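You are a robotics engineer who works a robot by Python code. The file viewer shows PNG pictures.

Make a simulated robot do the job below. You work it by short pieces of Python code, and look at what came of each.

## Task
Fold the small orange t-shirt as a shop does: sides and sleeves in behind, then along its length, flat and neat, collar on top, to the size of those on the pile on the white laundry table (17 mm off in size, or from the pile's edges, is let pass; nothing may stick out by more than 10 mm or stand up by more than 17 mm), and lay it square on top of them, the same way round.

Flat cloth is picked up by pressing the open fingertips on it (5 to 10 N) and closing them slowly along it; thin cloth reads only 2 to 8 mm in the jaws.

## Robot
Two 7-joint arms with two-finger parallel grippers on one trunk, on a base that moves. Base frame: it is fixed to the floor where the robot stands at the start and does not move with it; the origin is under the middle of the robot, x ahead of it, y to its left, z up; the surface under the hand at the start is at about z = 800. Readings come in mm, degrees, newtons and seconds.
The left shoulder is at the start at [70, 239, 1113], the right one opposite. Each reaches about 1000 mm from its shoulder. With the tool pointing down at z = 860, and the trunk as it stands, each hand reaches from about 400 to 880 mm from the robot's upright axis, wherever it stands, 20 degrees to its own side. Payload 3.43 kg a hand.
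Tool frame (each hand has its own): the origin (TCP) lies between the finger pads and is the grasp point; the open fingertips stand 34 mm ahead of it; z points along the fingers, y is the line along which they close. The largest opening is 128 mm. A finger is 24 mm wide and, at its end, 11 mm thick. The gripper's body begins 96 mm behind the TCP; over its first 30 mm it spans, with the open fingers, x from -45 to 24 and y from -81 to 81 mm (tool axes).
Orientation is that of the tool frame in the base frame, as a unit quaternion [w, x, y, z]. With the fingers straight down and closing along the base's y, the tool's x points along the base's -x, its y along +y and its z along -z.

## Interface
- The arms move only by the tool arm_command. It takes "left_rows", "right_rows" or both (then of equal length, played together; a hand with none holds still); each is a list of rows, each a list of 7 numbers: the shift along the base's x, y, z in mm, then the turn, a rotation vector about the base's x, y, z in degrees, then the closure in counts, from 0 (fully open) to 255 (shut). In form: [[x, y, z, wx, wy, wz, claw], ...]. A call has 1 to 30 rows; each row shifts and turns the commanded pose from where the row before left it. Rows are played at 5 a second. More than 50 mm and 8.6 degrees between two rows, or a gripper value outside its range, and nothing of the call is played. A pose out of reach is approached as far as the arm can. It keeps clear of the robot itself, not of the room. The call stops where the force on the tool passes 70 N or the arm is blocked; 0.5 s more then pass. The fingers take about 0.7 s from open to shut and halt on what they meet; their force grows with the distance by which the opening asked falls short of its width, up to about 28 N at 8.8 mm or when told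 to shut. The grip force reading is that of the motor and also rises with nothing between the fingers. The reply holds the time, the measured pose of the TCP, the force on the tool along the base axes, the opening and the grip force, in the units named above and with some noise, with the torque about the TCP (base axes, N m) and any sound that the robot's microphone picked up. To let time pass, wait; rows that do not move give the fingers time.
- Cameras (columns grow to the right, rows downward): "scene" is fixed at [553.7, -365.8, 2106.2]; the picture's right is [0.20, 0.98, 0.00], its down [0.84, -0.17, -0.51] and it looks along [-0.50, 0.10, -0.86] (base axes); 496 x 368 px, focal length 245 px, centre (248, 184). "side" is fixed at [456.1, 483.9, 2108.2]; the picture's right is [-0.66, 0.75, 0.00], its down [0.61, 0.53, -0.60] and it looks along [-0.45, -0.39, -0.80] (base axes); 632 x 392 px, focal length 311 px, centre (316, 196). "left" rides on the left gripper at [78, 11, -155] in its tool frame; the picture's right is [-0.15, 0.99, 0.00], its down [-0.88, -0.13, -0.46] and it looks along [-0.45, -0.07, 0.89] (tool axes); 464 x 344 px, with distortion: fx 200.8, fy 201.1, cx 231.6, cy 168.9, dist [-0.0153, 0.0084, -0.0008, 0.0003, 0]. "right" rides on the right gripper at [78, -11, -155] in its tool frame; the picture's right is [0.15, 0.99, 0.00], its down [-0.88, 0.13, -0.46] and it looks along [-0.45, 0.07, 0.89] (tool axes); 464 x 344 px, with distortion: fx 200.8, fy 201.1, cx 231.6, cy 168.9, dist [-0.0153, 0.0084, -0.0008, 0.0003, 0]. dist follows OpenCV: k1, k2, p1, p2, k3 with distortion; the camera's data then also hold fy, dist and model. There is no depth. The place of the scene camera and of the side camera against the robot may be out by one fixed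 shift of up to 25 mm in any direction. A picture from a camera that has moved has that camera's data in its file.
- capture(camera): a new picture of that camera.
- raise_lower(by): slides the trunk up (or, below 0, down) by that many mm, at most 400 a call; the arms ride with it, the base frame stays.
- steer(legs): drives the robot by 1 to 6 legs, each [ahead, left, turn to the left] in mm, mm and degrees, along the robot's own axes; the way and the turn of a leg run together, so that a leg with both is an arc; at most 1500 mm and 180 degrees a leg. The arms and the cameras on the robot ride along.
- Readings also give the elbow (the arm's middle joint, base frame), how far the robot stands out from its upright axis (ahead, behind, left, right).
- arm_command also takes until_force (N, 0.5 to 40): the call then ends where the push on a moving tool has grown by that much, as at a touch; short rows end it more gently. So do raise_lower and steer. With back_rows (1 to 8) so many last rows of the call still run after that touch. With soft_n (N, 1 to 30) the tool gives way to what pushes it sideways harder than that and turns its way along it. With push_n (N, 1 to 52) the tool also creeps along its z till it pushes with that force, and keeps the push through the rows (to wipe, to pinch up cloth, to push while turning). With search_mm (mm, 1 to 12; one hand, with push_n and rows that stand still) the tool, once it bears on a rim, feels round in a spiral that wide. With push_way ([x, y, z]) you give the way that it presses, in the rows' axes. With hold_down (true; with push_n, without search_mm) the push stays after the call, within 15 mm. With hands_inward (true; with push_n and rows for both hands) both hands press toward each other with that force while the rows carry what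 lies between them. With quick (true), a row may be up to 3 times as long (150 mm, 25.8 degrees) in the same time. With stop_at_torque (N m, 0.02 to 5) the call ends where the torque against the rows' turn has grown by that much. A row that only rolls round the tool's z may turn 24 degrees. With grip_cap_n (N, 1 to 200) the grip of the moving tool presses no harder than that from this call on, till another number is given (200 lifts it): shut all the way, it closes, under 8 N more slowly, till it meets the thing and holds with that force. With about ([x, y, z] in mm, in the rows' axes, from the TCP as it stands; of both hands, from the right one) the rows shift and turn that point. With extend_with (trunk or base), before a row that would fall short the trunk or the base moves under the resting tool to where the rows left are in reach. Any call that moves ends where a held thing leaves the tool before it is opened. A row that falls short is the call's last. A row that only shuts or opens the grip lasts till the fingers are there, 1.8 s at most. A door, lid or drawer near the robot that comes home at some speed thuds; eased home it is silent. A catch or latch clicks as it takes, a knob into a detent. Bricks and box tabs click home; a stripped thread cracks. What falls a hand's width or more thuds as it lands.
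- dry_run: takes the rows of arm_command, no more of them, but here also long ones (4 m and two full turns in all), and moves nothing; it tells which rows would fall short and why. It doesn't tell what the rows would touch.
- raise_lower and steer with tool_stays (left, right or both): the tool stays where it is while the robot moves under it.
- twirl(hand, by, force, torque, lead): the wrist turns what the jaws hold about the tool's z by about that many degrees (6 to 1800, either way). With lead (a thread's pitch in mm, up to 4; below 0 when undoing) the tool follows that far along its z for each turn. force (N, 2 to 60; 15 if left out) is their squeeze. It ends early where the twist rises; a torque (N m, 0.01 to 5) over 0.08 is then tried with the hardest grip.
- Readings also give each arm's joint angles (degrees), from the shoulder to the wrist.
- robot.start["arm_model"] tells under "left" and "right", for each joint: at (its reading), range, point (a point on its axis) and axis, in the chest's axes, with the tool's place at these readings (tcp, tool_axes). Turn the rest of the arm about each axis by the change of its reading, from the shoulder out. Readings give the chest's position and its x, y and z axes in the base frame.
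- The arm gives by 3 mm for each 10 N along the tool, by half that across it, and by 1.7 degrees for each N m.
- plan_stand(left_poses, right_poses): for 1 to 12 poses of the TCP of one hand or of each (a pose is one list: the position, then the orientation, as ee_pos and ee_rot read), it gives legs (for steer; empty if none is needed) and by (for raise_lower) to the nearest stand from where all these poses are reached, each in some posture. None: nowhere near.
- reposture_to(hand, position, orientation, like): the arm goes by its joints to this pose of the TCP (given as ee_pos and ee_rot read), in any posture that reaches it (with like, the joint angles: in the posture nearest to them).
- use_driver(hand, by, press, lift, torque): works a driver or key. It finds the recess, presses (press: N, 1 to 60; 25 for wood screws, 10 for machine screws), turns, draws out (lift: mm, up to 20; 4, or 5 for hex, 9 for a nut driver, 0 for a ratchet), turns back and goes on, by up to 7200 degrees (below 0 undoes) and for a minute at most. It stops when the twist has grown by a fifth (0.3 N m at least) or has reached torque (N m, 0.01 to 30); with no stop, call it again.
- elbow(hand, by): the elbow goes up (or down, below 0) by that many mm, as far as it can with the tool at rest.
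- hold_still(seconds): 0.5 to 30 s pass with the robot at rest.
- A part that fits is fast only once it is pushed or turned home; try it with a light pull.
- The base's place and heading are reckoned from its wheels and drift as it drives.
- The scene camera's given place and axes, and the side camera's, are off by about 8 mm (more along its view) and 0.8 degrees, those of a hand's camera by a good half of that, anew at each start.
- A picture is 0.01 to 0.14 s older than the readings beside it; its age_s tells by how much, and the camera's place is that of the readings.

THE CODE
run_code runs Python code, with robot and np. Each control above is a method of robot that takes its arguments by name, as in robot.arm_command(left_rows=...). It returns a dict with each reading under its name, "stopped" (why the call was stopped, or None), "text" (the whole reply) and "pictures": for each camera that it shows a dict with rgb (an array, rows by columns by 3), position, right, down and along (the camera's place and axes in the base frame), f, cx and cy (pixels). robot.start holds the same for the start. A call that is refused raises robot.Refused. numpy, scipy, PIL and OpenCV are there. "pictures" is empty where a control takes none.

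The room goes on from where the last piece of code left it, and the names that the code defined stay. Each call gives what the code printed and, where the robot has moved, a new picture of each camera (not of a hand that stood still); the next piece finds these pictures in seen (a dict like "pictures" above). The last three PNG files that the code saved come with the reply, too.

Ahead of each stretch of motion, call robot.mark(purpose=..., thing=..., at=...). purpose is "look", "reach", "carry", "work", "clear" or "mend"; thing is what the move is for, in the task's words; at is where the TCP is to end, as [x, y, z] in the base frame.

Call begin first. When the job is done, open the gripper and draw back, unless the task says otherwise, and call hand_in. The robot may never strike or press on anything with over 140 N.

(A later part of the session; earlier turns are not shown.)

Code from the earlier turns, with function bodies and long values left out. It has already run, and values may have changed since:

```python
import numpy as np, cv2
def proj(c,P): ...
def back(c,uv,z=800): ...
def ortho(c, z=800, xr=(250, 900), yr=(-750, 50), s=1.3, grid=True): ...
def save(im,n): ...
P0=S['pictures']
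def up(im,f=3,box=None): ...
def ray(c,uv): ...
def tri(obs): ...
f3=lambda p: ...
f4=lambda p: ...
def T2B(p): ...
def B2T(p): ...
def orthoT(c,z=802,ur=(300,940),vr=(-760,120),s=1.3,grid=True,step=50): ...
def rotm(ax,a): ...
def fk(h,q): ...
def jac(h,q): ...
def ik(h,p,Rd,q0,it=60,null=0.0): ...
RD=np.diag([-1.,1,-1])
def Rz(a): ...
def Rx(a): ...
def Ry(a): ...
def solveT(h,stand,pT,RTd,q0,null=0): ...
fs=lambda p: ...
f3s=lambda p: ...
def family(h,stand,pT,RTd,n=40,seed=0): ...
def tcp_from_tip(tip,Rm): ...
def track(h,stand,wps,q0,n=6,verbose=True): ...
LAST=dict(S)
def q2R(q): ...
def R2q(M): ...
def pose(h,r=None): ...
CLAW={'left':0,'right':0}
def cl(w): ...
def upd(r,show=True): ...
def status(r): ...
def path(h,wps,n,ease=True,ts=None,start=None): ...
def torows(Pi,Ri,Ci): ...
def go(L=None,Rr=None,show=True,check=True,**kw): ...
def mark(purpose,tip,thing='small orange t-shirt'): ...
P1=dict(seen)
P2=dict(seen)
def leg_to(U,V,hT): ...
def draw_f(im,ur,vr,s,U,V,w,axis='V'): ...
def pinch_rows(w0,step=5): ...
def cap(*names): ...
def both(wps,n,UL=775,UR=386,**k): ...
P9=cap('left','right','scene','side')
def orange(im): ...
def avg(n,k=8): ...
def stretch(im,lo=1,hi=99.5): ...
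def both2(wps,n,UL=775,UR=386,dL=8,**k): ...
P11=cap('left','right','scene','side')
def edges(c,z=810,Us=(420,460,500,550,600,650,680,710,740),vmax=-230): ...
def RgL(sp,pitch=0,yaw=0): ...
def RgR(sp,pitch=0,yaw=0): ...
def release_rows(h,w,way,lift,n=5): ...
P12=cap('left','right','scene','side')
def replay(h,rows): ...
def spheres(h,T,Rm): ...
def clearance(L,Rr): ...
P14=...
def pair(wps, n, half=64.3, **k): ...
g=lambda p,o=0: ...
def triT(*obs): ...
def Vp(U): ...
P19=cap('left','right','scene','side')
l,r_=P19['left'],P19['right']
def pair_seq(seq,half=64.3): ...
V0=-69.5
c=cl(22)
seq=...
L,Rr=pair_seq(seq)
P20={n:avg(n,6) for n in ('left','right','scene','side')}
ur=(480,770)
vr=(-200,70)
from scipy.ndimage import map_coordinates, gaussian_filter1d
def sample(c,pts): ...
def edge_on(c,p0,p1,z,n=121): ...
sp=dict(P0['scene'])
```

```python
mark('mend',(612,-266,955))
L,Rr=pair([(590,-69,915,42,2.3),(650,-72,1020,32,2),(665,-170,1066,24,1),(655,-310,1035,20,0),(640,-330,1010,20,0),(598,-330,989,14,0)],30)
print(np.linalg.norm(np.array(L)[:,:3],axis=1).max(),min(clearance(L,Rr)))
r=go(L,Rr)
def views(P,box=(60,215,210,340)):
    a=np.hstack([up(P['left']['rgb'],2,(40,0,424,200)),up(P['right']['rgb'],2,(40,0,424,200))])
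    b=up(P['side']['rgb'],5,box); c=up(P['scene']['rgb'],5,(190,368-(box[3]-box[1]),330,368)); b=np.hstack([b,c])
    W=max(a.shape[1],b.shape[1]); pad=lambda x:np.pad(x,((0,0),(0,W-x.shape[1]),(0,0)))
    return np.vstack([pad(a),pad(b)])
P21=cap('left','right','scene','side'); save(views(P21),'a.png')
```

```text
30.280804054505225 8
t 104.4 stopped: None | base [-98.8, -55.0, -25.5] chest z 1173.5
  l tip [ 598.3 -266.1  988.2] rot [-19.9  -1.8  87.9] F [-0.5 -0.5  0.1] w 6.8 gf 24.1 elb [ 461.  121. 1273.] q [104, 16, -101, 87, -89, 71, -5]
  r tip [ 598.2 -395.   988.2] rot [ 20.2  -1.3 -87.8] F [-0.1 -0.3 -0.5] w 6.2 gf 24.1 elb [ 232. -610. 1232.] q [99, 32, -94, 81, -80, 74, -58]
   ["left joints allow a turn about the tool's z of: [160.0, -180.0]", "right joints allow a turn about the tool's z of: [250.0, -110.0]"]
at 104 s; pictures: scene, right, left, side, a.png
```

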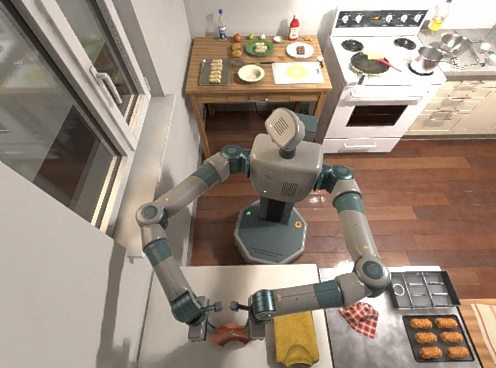

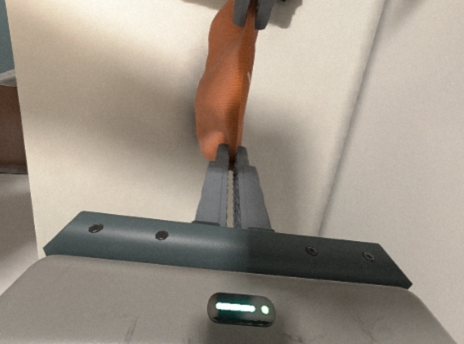

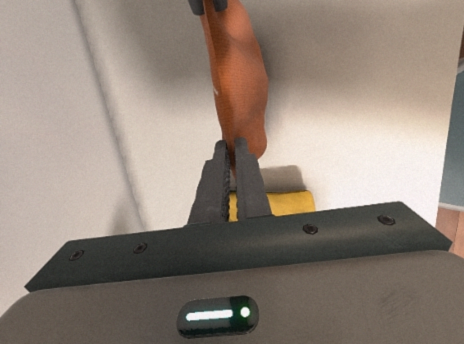

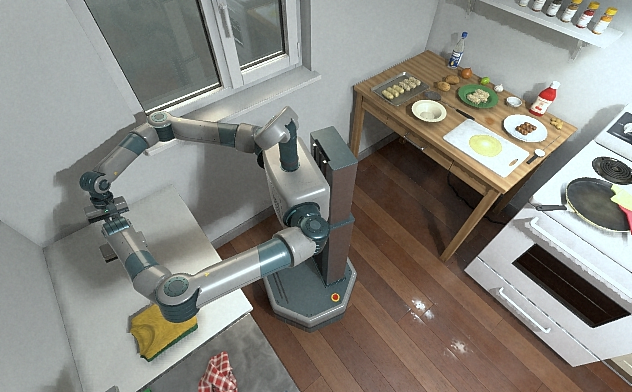

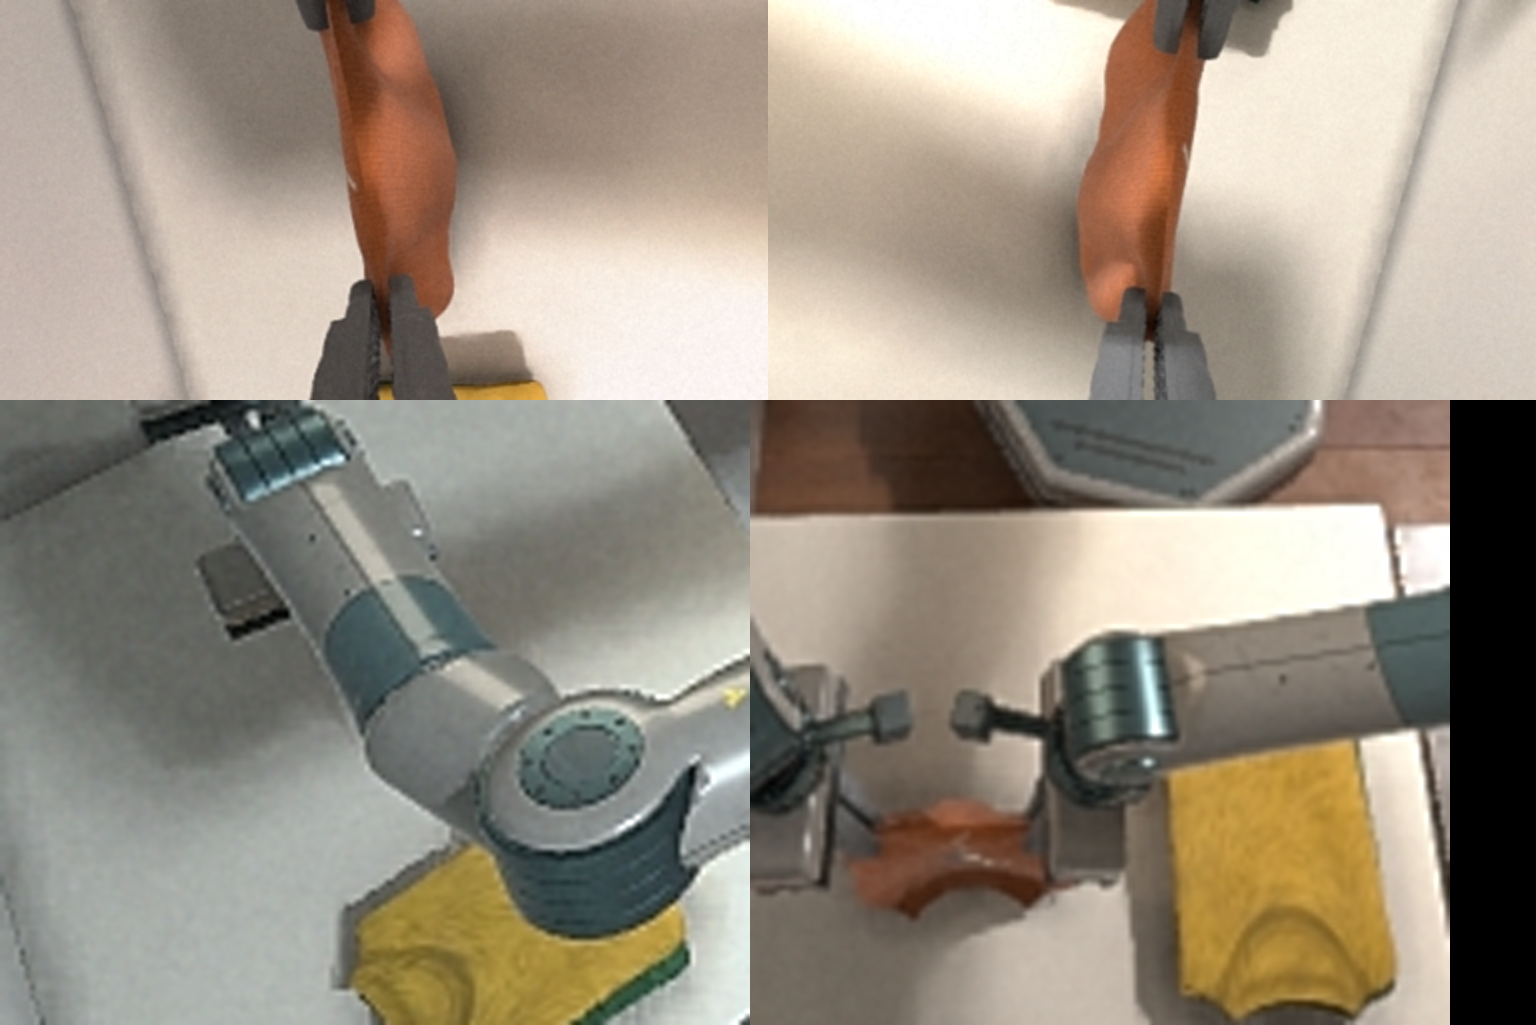

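```python
L,Rr=pair([(606,-330,993,3,0),(626,-330,977,-5,0),(632,-330,945,-4,0)],10)
r=go(L,Rr)
P22=cap('left','right','scene','side'); save(views(P22),'a.png')
```

```text
t 108.3 stopped: None | base [-98.8, -55.0, -25.5] chest z 1173.5
  l tip [ 632.2 -265.8  946.1] rot [-6.6 12.9 90.1] F [-0.4  0.   0.8] w 6.8 gf 23.8 elb [ 466.   81. 1215.] q [96, 11, -96, 60, -74, 80, -27]
  r tip [ 631.6 -394.5  944.2] rot [  6.   12.5 -89.9] F [-1.  -0.7 -0.1] w 6.2 gf 24.0 elb [ 310. -498. 1206.] q [95, 14, -95, 43, -72, 91, -75]
   ["left joints allow a turn about the tool's z of: [140.0, -220.0]", "right joints allow a turn about the tool's z of: [250.0, -90.0]"]
at 108 s; pictures: scene, right, left, side, a.png
```

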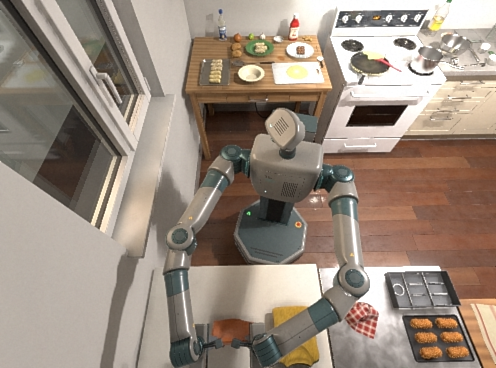

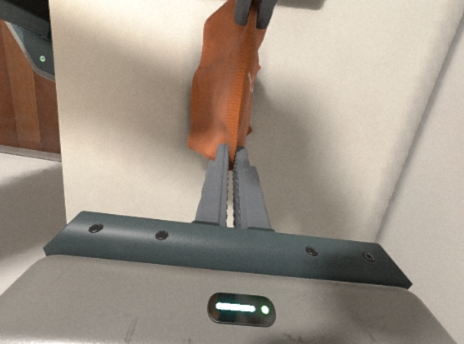

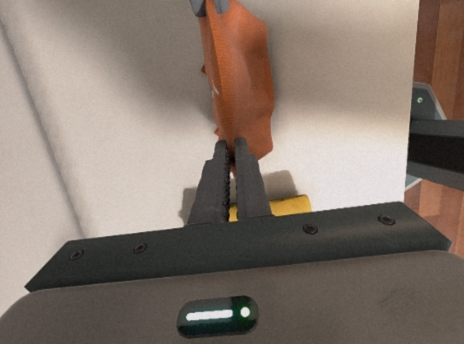

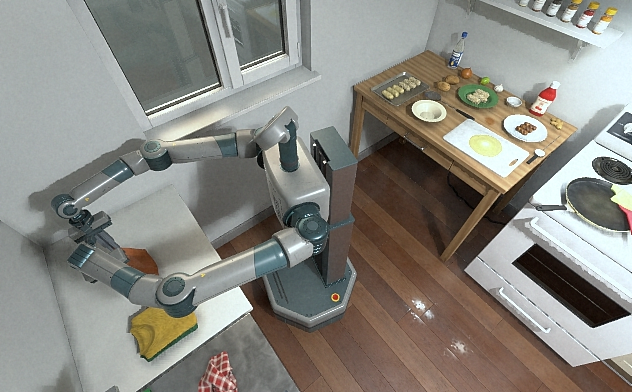

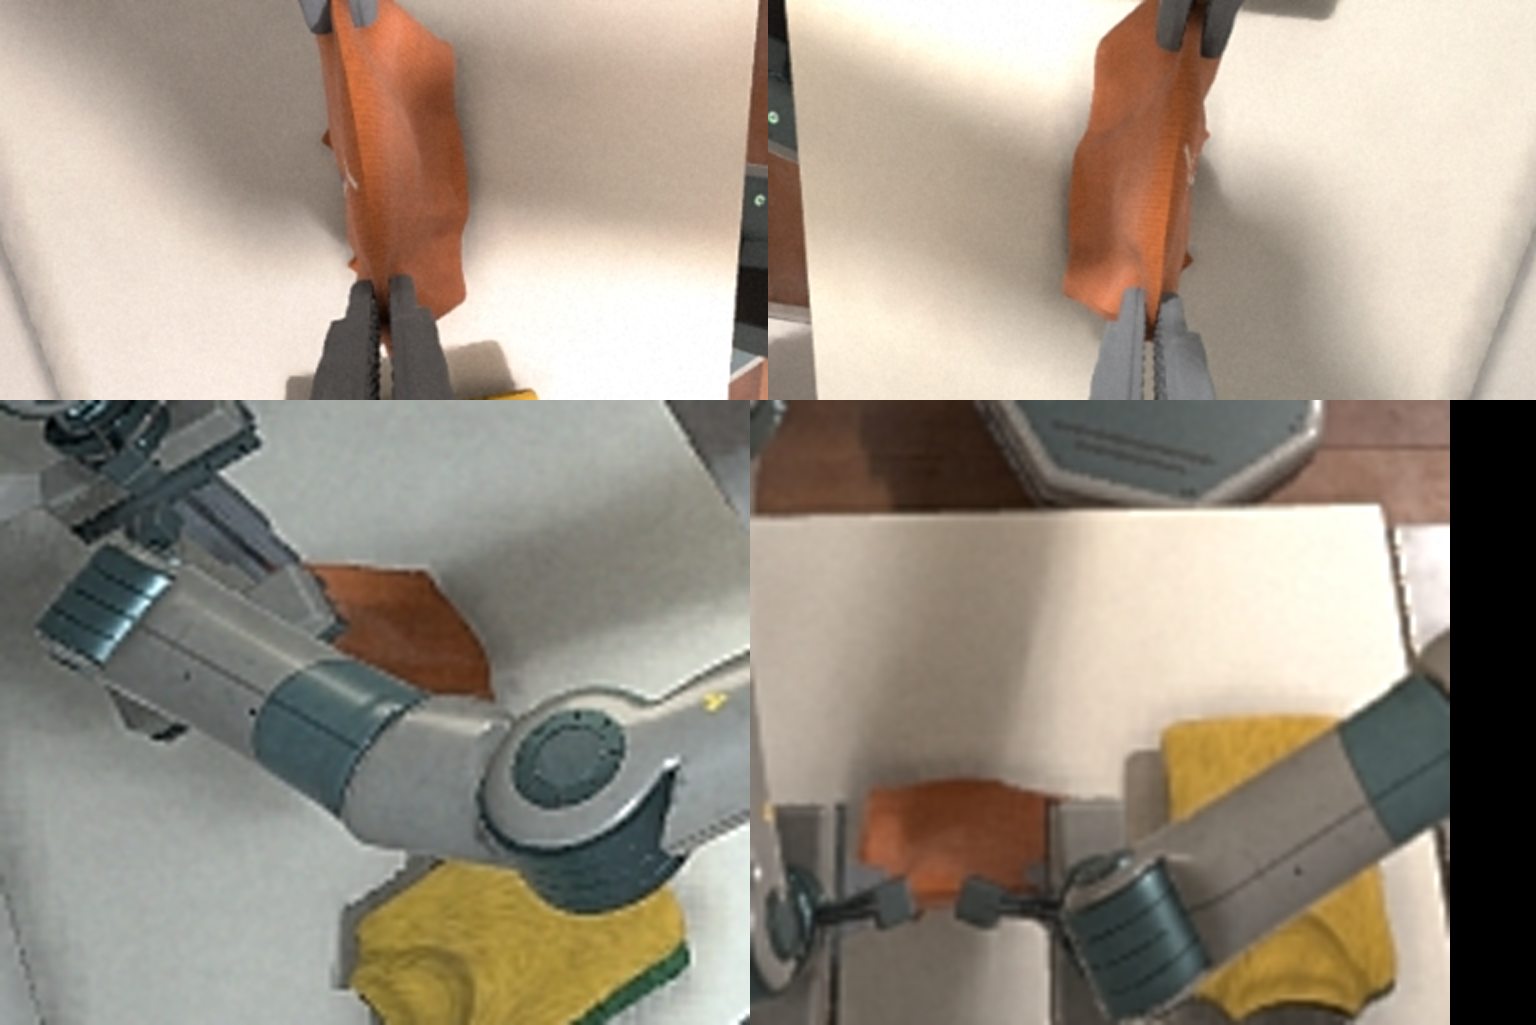

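```python
A={n:avg(n,6) for n in ('left','right','side')}
a=stretch(up(A['left']['rgb'],5,(190,0,290,175))[...,0],1,90); b=stretch(up(A['right']['rgb'],5,(175,0,275,175))[...,0],1,90)
c=stretch(up(A['side']['rgb'],12,(115,235,170,308))[...,0],1,90)[:875]
save(np.hstack([a,b,c]),'a.png')
for n,uv in (('left',(274,95)),('left',(272,148)),('left',(267,22)),('right',(188,148)),('right',(191,95)),('left',(201,70)),('left',(214,132))):
    print(n,uv,B2T(back(A[n],uv,803)[0]),B2T(back(A[n],uv,830)[0]))
```

```text
left (274, 95) [ 547.5 -324.8  803. ] [ 554.3 -322.9  830. ]
left (272, 148) [ 558.9 -238.2  803. ] [ 564.8 -243.1  830. ]
left (267, 22) [ 548.7 -430.3  803. ] [ 555.4 -420.2  830. ]
right (188, 148) [ 552.9 -426.2  803. ] [ 559.2 -420.9  830. ]
right (191, 95) [ 549.8 -338.8  803. ] [ 556.4 -340.4  830. ]
left (201, 70) [ 659.1 -377.8  803. ] [ 657.2 -371.8  830. ]
left (214, 132) [ 654.4 -279.9  803. ] [ 652.9 -281.5  830. ]
at 108 s; pictures: a.png
```

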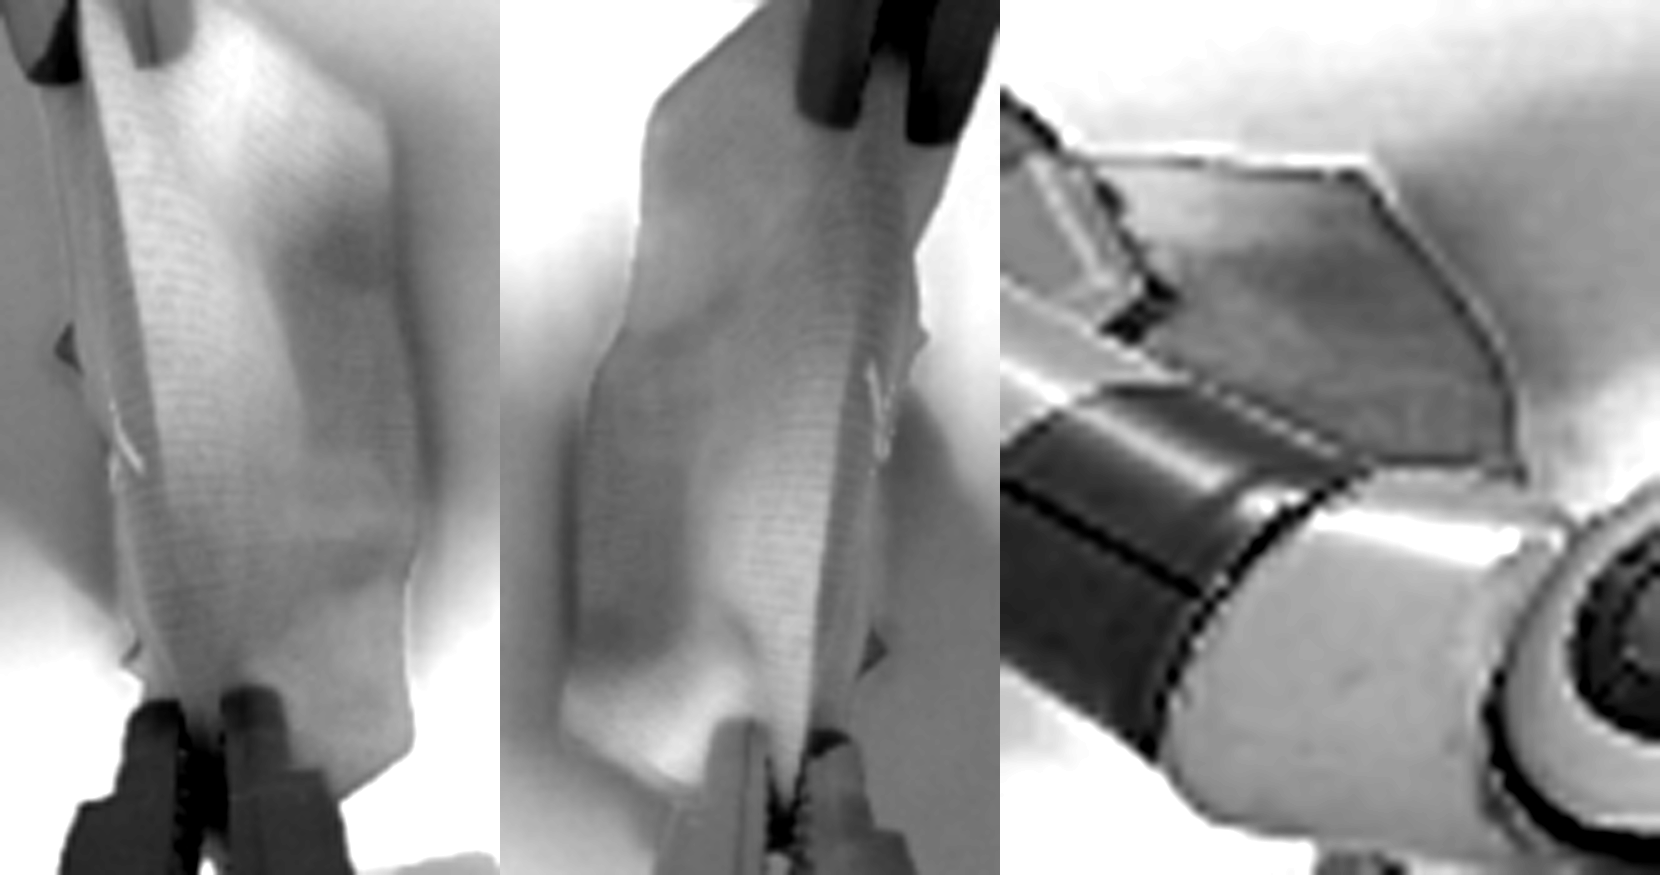

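```python
mark('mend',(500,-210,950))
L,Rr=pair([(600,-320,1015,-4,0),(490,-288,1040,-14,0),(400,-275,1030,-22,0),(440,-275,998,-22,0),(510,-275,952,-18,0)],26)
print(np.linalg.norm(np.array(L)[:,:3],axis=1).max(),min(clearance(L,Rr)))
st=(-87,-72,-14.9,1173)
track('right',st,[(str(i),(U,V-64,z),RgR(12,pt)) for i,(U,V,z,pt) in enumerate([(600,-320,1015,-4),(490,-288,1040,-14),(400,-275,1030,-22),(510,-275,952,-18),(630,-275,822,-5)])],LAST['right_joint angles'])
print(robot.dry_run(left_rows=L,right_rows=Rr)['text'])
```

```text
27.59035156371217 8
r 0        [100.  17. -94.  51. -69.  95. -70.] err 0 0.0 elbow [ 291. -516. 1244.] wrist [ 618. -440. 1278.]
r 1        [104.  25. -97.  73. -59.  98. -54.] err 0 0.0 elbow [ 255. -564. 1272.] wrist [ 554. -408. 1296.]
r 2        [104.  31. -97.  89. -54.  98. -44.] err 0 0.0 elbow [ 229. -598. 1265.] wrist [ 499. -395. 1275.]
r 3        [ 96.  20. -98.  65. -63.  96. -57.] err 0 0.0 elbow [ 284. -535. 1216.] wrist [ 592. -395. 1203.]
r 4        [ 83.   7. -91.  37. -79.  85. -76.] err 0 0.0 elbow [ 322. -450. 1124.] wrist [ 653. -395. 1085.]
every row is in reach
at 108 s; pictures: scene, side
```

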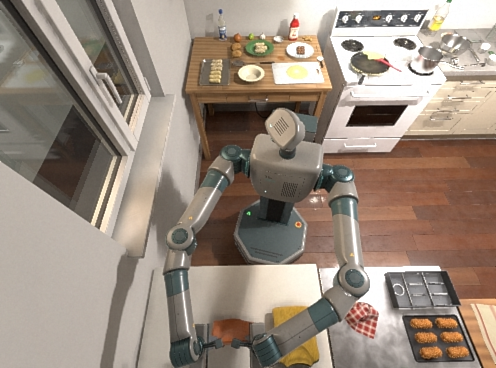

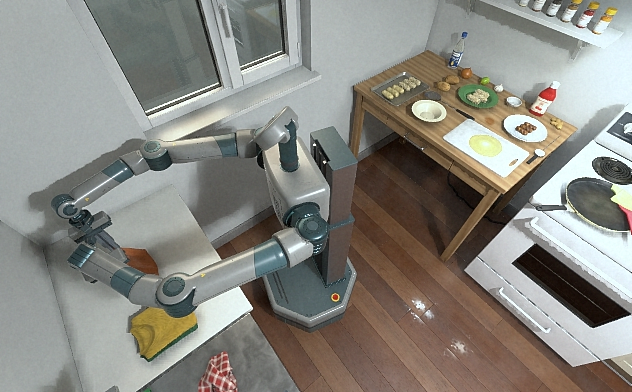

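```python
L,Rr=pair([(600,-322,1015,-4,0),(490,-295,1040,-14,0),(385,-285,1028,-24,0),(435,-285,997,-24,0),(515,-285,950,-20,0)],28)
r=go(L,Rr)
P23=cap('left','right','scene','side'); save(views(P23,(80,215,230,340)),'a.png')
```

```text
t 115.1 stopped: None | base [-98.8, -55.0, -25.5] chest z 1172.8
  l tip [ 514.9 -220.   950.2] rot [ 6.6 24.9 90.5] F [-1.2  0.9  0.1] w 6.5 gf 24.2 elb [ 471.  150. 1205.] q [95, 20, -94, 79, -63, 83, -16]
  r tip [ 514.6 -348.9  949.6] rot [ -6.2  24.8 -90.7] F [-1.4  0.2  0.1] w 6.2 gf 23.6 elb [ 288. -539. 1214.] q [96, 20, -98, 65, -62, 98, -58]
   ["left joints allow a turn about the tool's z of: [160.0, -220.0]", "right joints allow a turn about the tool's z of: [250.0, -110.0]"]
at 115 s; pictures: scene, right, left, side, a.png
```

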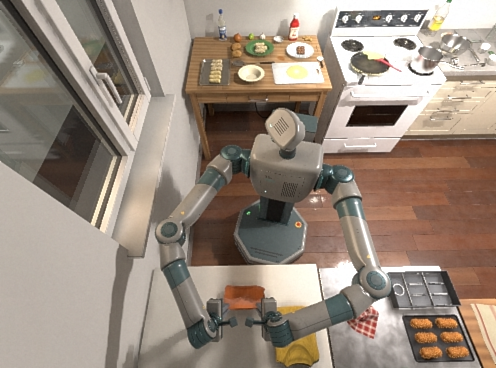

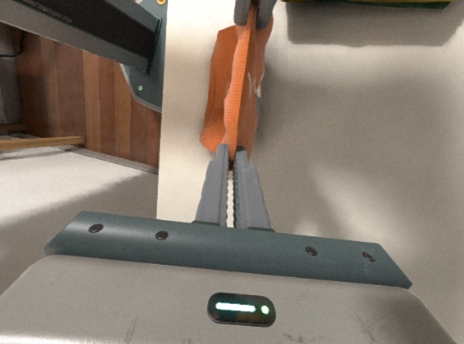

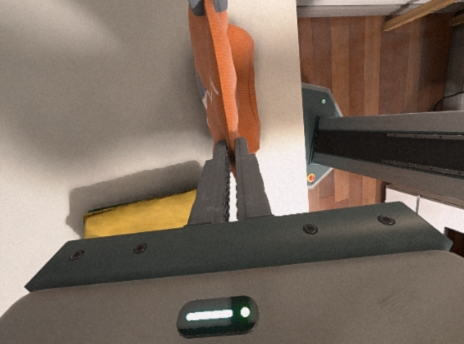

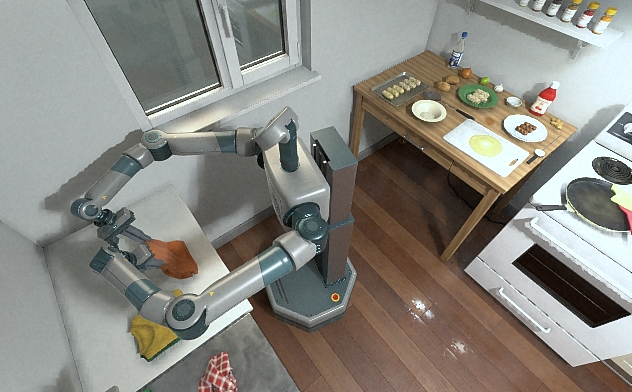

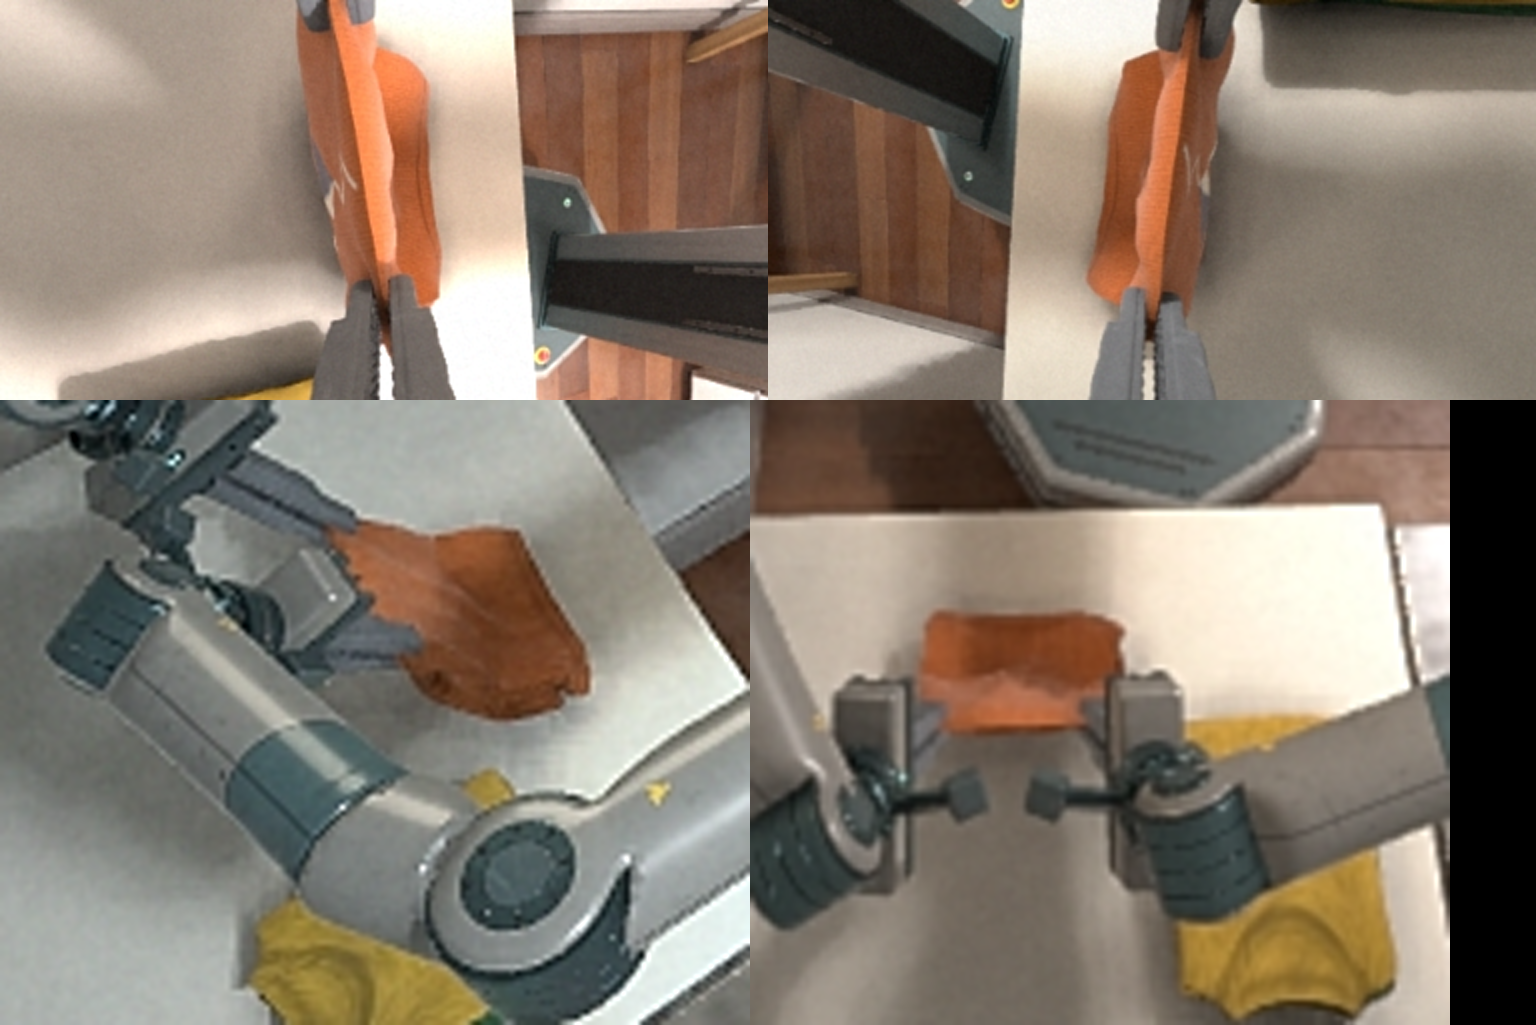

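```python
mark('mend',(632,-220,822))
L,Rr=pair([(575,-285,885,-14,0),(612,-285,842,-9,0),(634,-285,822,-5,0)],14)
r=go(L,Rr)
P24=cap('left','right','scene','side'); save(views(P24,(80,215,230,340)),'a.png')
ur=(380,680);vr=(-420,-150)
save(np.hstack([orthoT(P24[n],z=820,ur=ur,vr=vr,s=2.6,step=20) for n in ('left','right')]),'b.png')
```

```text
t 118.7 stopped: None | base [-98.8, -55.0, -25.5] chest z 1172.9
  l tip [ 634.9 -220.6  822.6] rot [-5.6 13.6 90.1] F [-1.  -0.7  0.7] w 6.5 gf 24.0 elb [ 471.  118. 1148.] q [87, 16, -99, 64, -78, 71, -29]
  r tip [ 635.  -349.3  821.9] rot [  5.8  13.6 -90.1] F [-1.7 -0.   0.6] w 6.2 gf 23.2 elb [ 323. -466. 1139.] q [86, 9, -98, 40, -72, 82, -76]
   ["left joints allow a turn about the tool's z of: [140.0, -210.0]", "right joints allow a turn about the tool's z of: [250.0, -90.0]"]
at 119 s; pictures: scene, right, left, side, a.png, b.png
```

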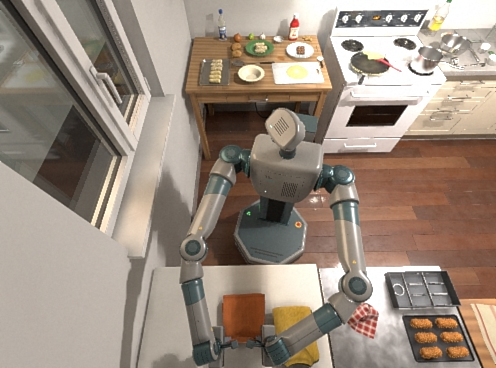

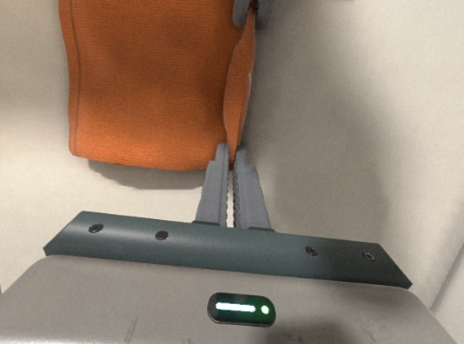

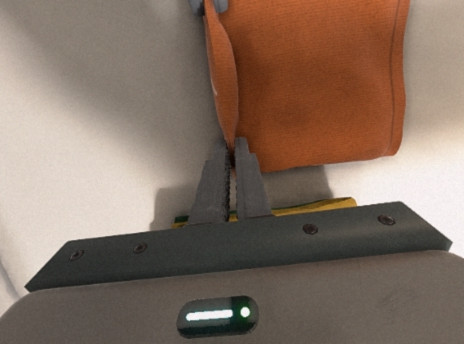

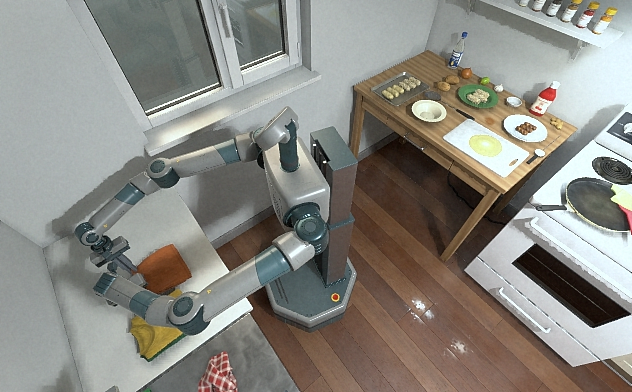

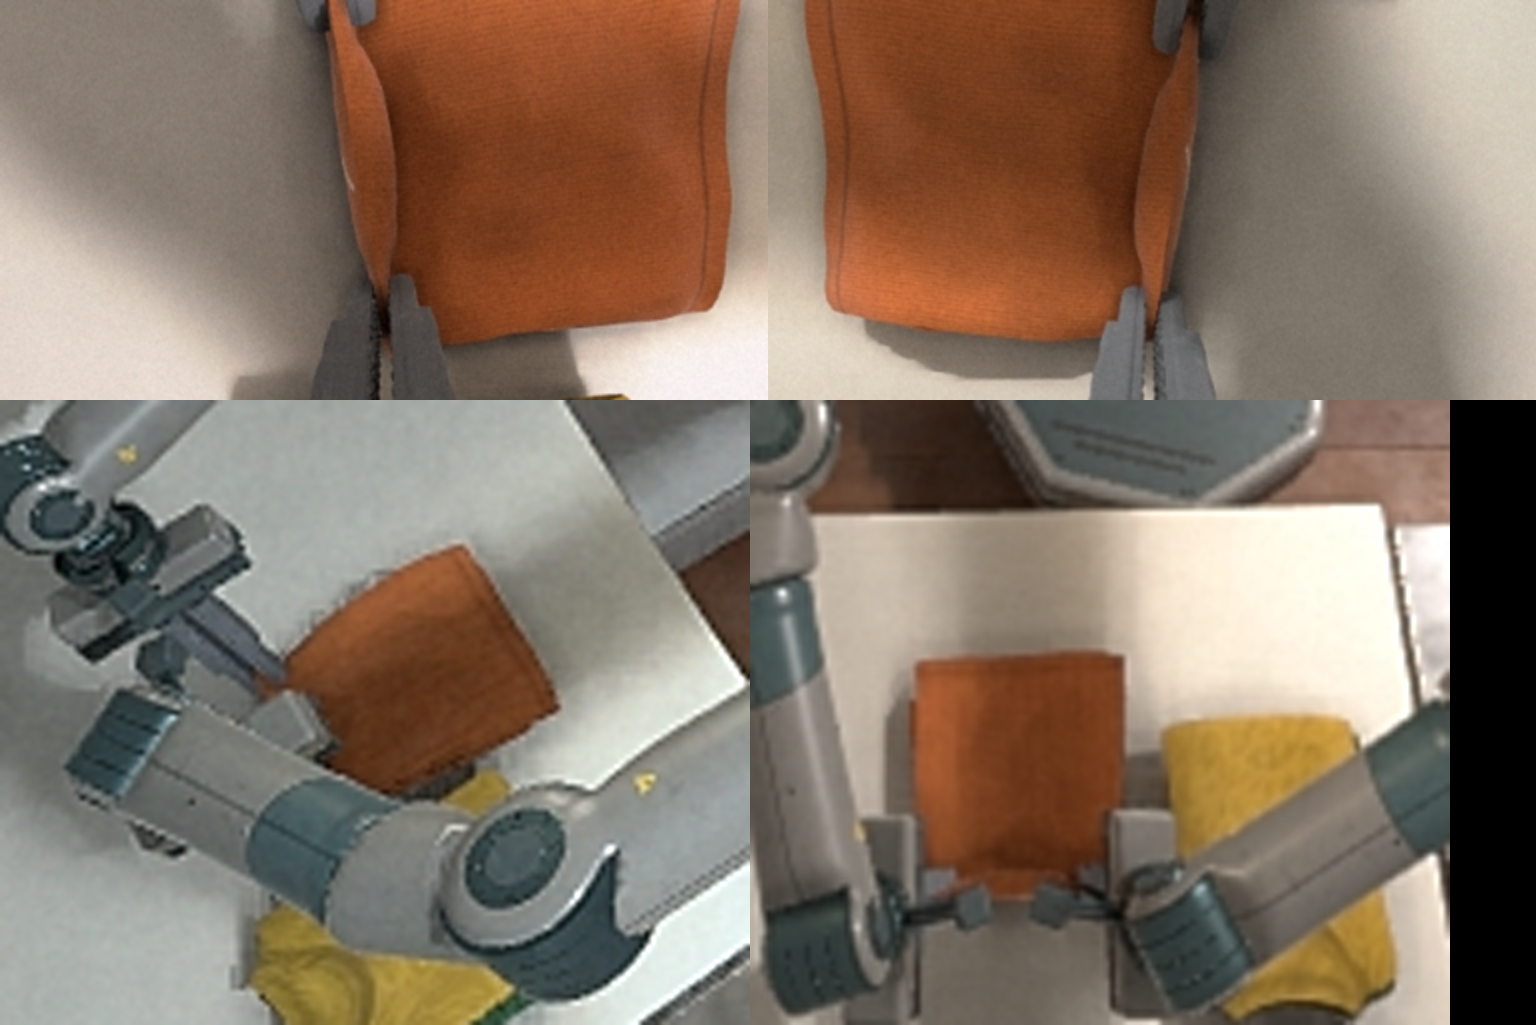

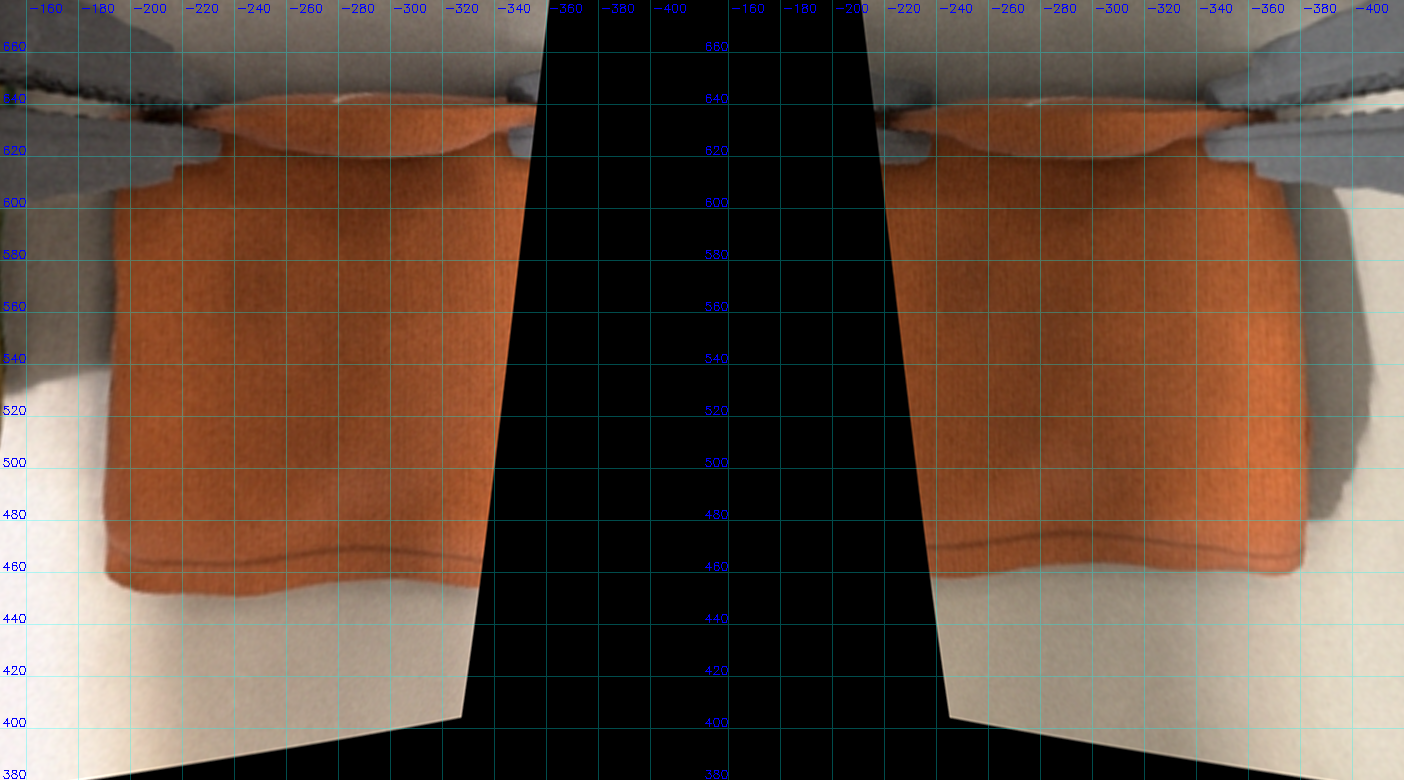

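```python
A={n:avg(n,8) for n in ('scene','side')}
a=up(A['side']['rgb'],12,(135,235,200,300)); b=up(A['scene']['rgb'],12,(215,285,280,350)); c=up(P23['side']['rgb'],12,(145,230,205,295))
save((255*(np.hstack([a,b,c])/255.)**0.7).astype(np.uint8)[::1,::1],'a.png')
for U in (480,520,560,600):
    a=edge_on(A['scene'],(U,-215),(U,-168),825)[1]; b=edge_on(A['scene'],(U,-345),(U,-405),825)[1]; print(U,np.round([a,b,(a-b)/1.015],1))
```

```text
480 [-180.3 -375.8  192.6]
520 [-181.3 -380.   195.8]
560 [-183.3 -375.2  189. ]
600 [-200.  -364.8  162.3]
at 119 s; pictures: none, as the robot has not moved
```

```python
a=up(A['side']['rgb'],10,(135,235,200,300)); c=up(P23['side']['rgb'],10,(145,230,205,295))
save((255*(np.hstack([a,c])/255.)**0.7).astype(np.uint8),'d.png')
```

```text
at 119 s; pictures: d.png
```

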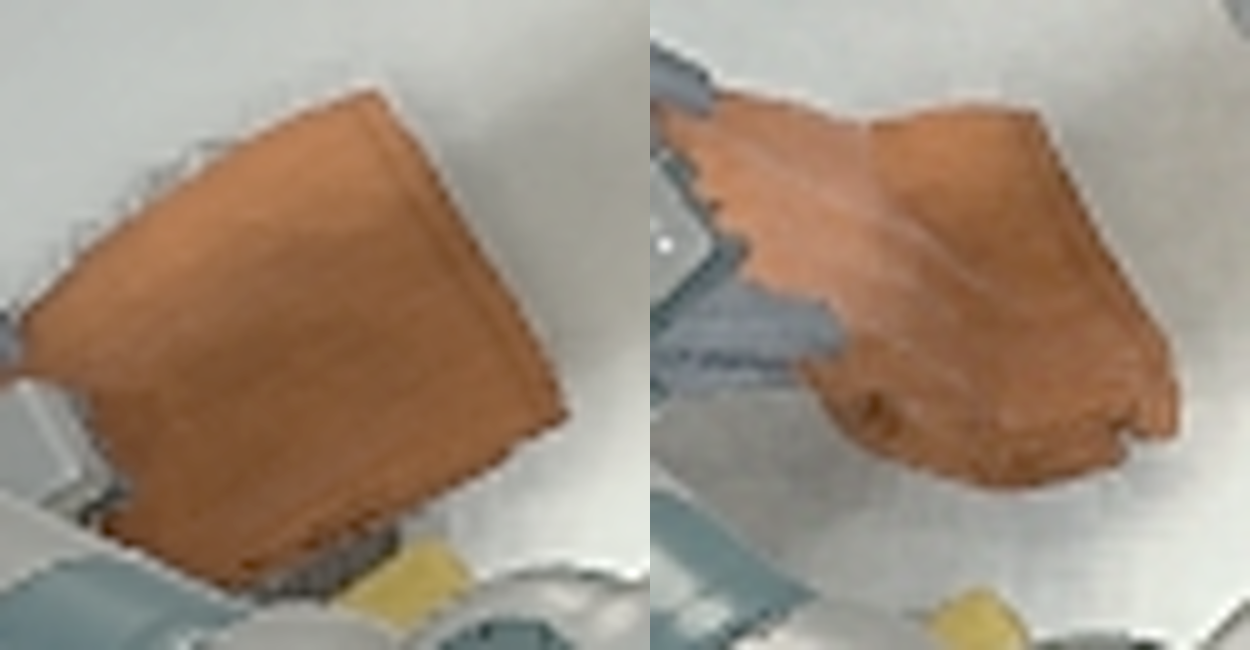

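```python
mark('mend',(470,-205,880))
rows=[[0,0,0,0,0,0,int(cl(20))]]*2
pl,Rl=pose('left'); pr,Rr_=pose('right')
CLAW['left']=CLAW['right']=cl(20)
L=rows+path('left',[(pl+[10,0,45],None,None),((625,-140,930),Rx(-8)@Rz(115)@RD,None),((575,-10,975),Rz(180)@RD@Rz(0.01),cl(30))],18)
Rr=rows+path('right',[(pr+[10,0,45],None,None),((590,-325,905),Rx(8)@Rz(-65)@RD,None),((468,-208,885),RD,cl(30))],18)
print(clearance(L,Rr),np.linalg.norm(np.array(L)[:,3:6],axis=1).max(),np.linalg.norm(np.array(Rr)[:,3:6],axis=1).max())
print(robot.dry_run(left_rows=L,right_rows=Rr)['text'])
```

```text
[10, 10, 10, 10, 10, 11, 16, 36, 72, 92, 98, 93, 81, 73, 71, 73, 79, 84, 84, 85] 7.995444279363069 9.945110752752804
every row is in reach
at 119 s; pictures: scene, side
```

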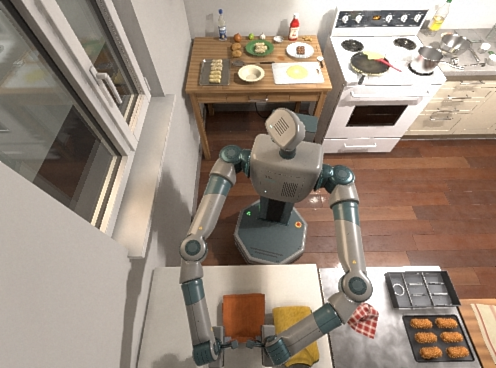

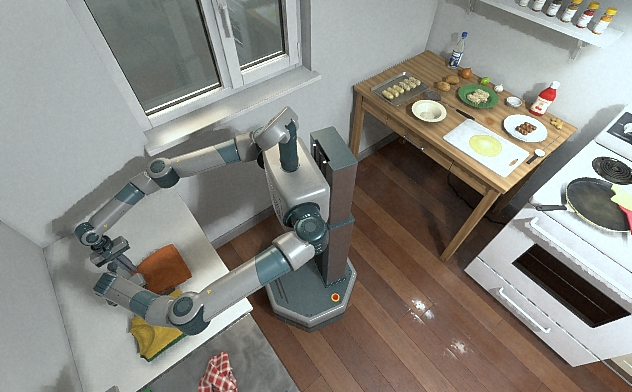

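```python
L=rows+path('left',[(pl+[10,0,45],None,None),((625,-140,930),Rx(-8)@Rz(115)@RD,None),((575,-10,975),Rz(180)@RD,cl(30))],22)
Rr=rows+path('right',[(pr+[10,0,45],None,None),((590,-325,905),Rx(8)@Rz(-62)@RD,None),((468,-208,885),RD,cl(30))],22)
r=go(L,Rr)
P25={n:avg(n,4) for n in ('left','right','scene','side')}
ur=(400,700);vr=(-420,-150)
save(np.hstack([orthoT(P25['right'],z=825,ur=ur,vr=vr,s=2.6,step=20),orthoT(P25['left'],z=825,ur=ur,vr=vr,s=2.6,step=20)]),'b.png')
save(up(P25['right']['rgb'],5,(60,90,320,240)),'c.png')
```

```text
t 125.6 stopped: None | base [-98.8, -55.0, -25.5] chest z 1173.1
  l tip [574.5 -10.6 975.2] rot [   0.2    0.  -180. ] F [ 0.3  0.3 -0.4] w 28.6 gf 0.0 elb [ 427.  295. 1290.] q [111, 39, -110, 99, -75, 81, 71]
  r tip [ 467.7 -208.2  885.2] rot [-0.2  0.1 -0.3] F [ 0.6 -1.3  0.1] w 29.2 gf 0.0 elb [ 308. -502. 1213.] q [96, 15, -101, 98, -86, 80, -112]
   ["left joints allow a turn about the tool's z of: [240.0, -110.0]", "right joints allow a turn about the tool's z of: [310.0, -60.0]"]
at 126 s; pictures: scene, right, left, side, b.png, c.png
```

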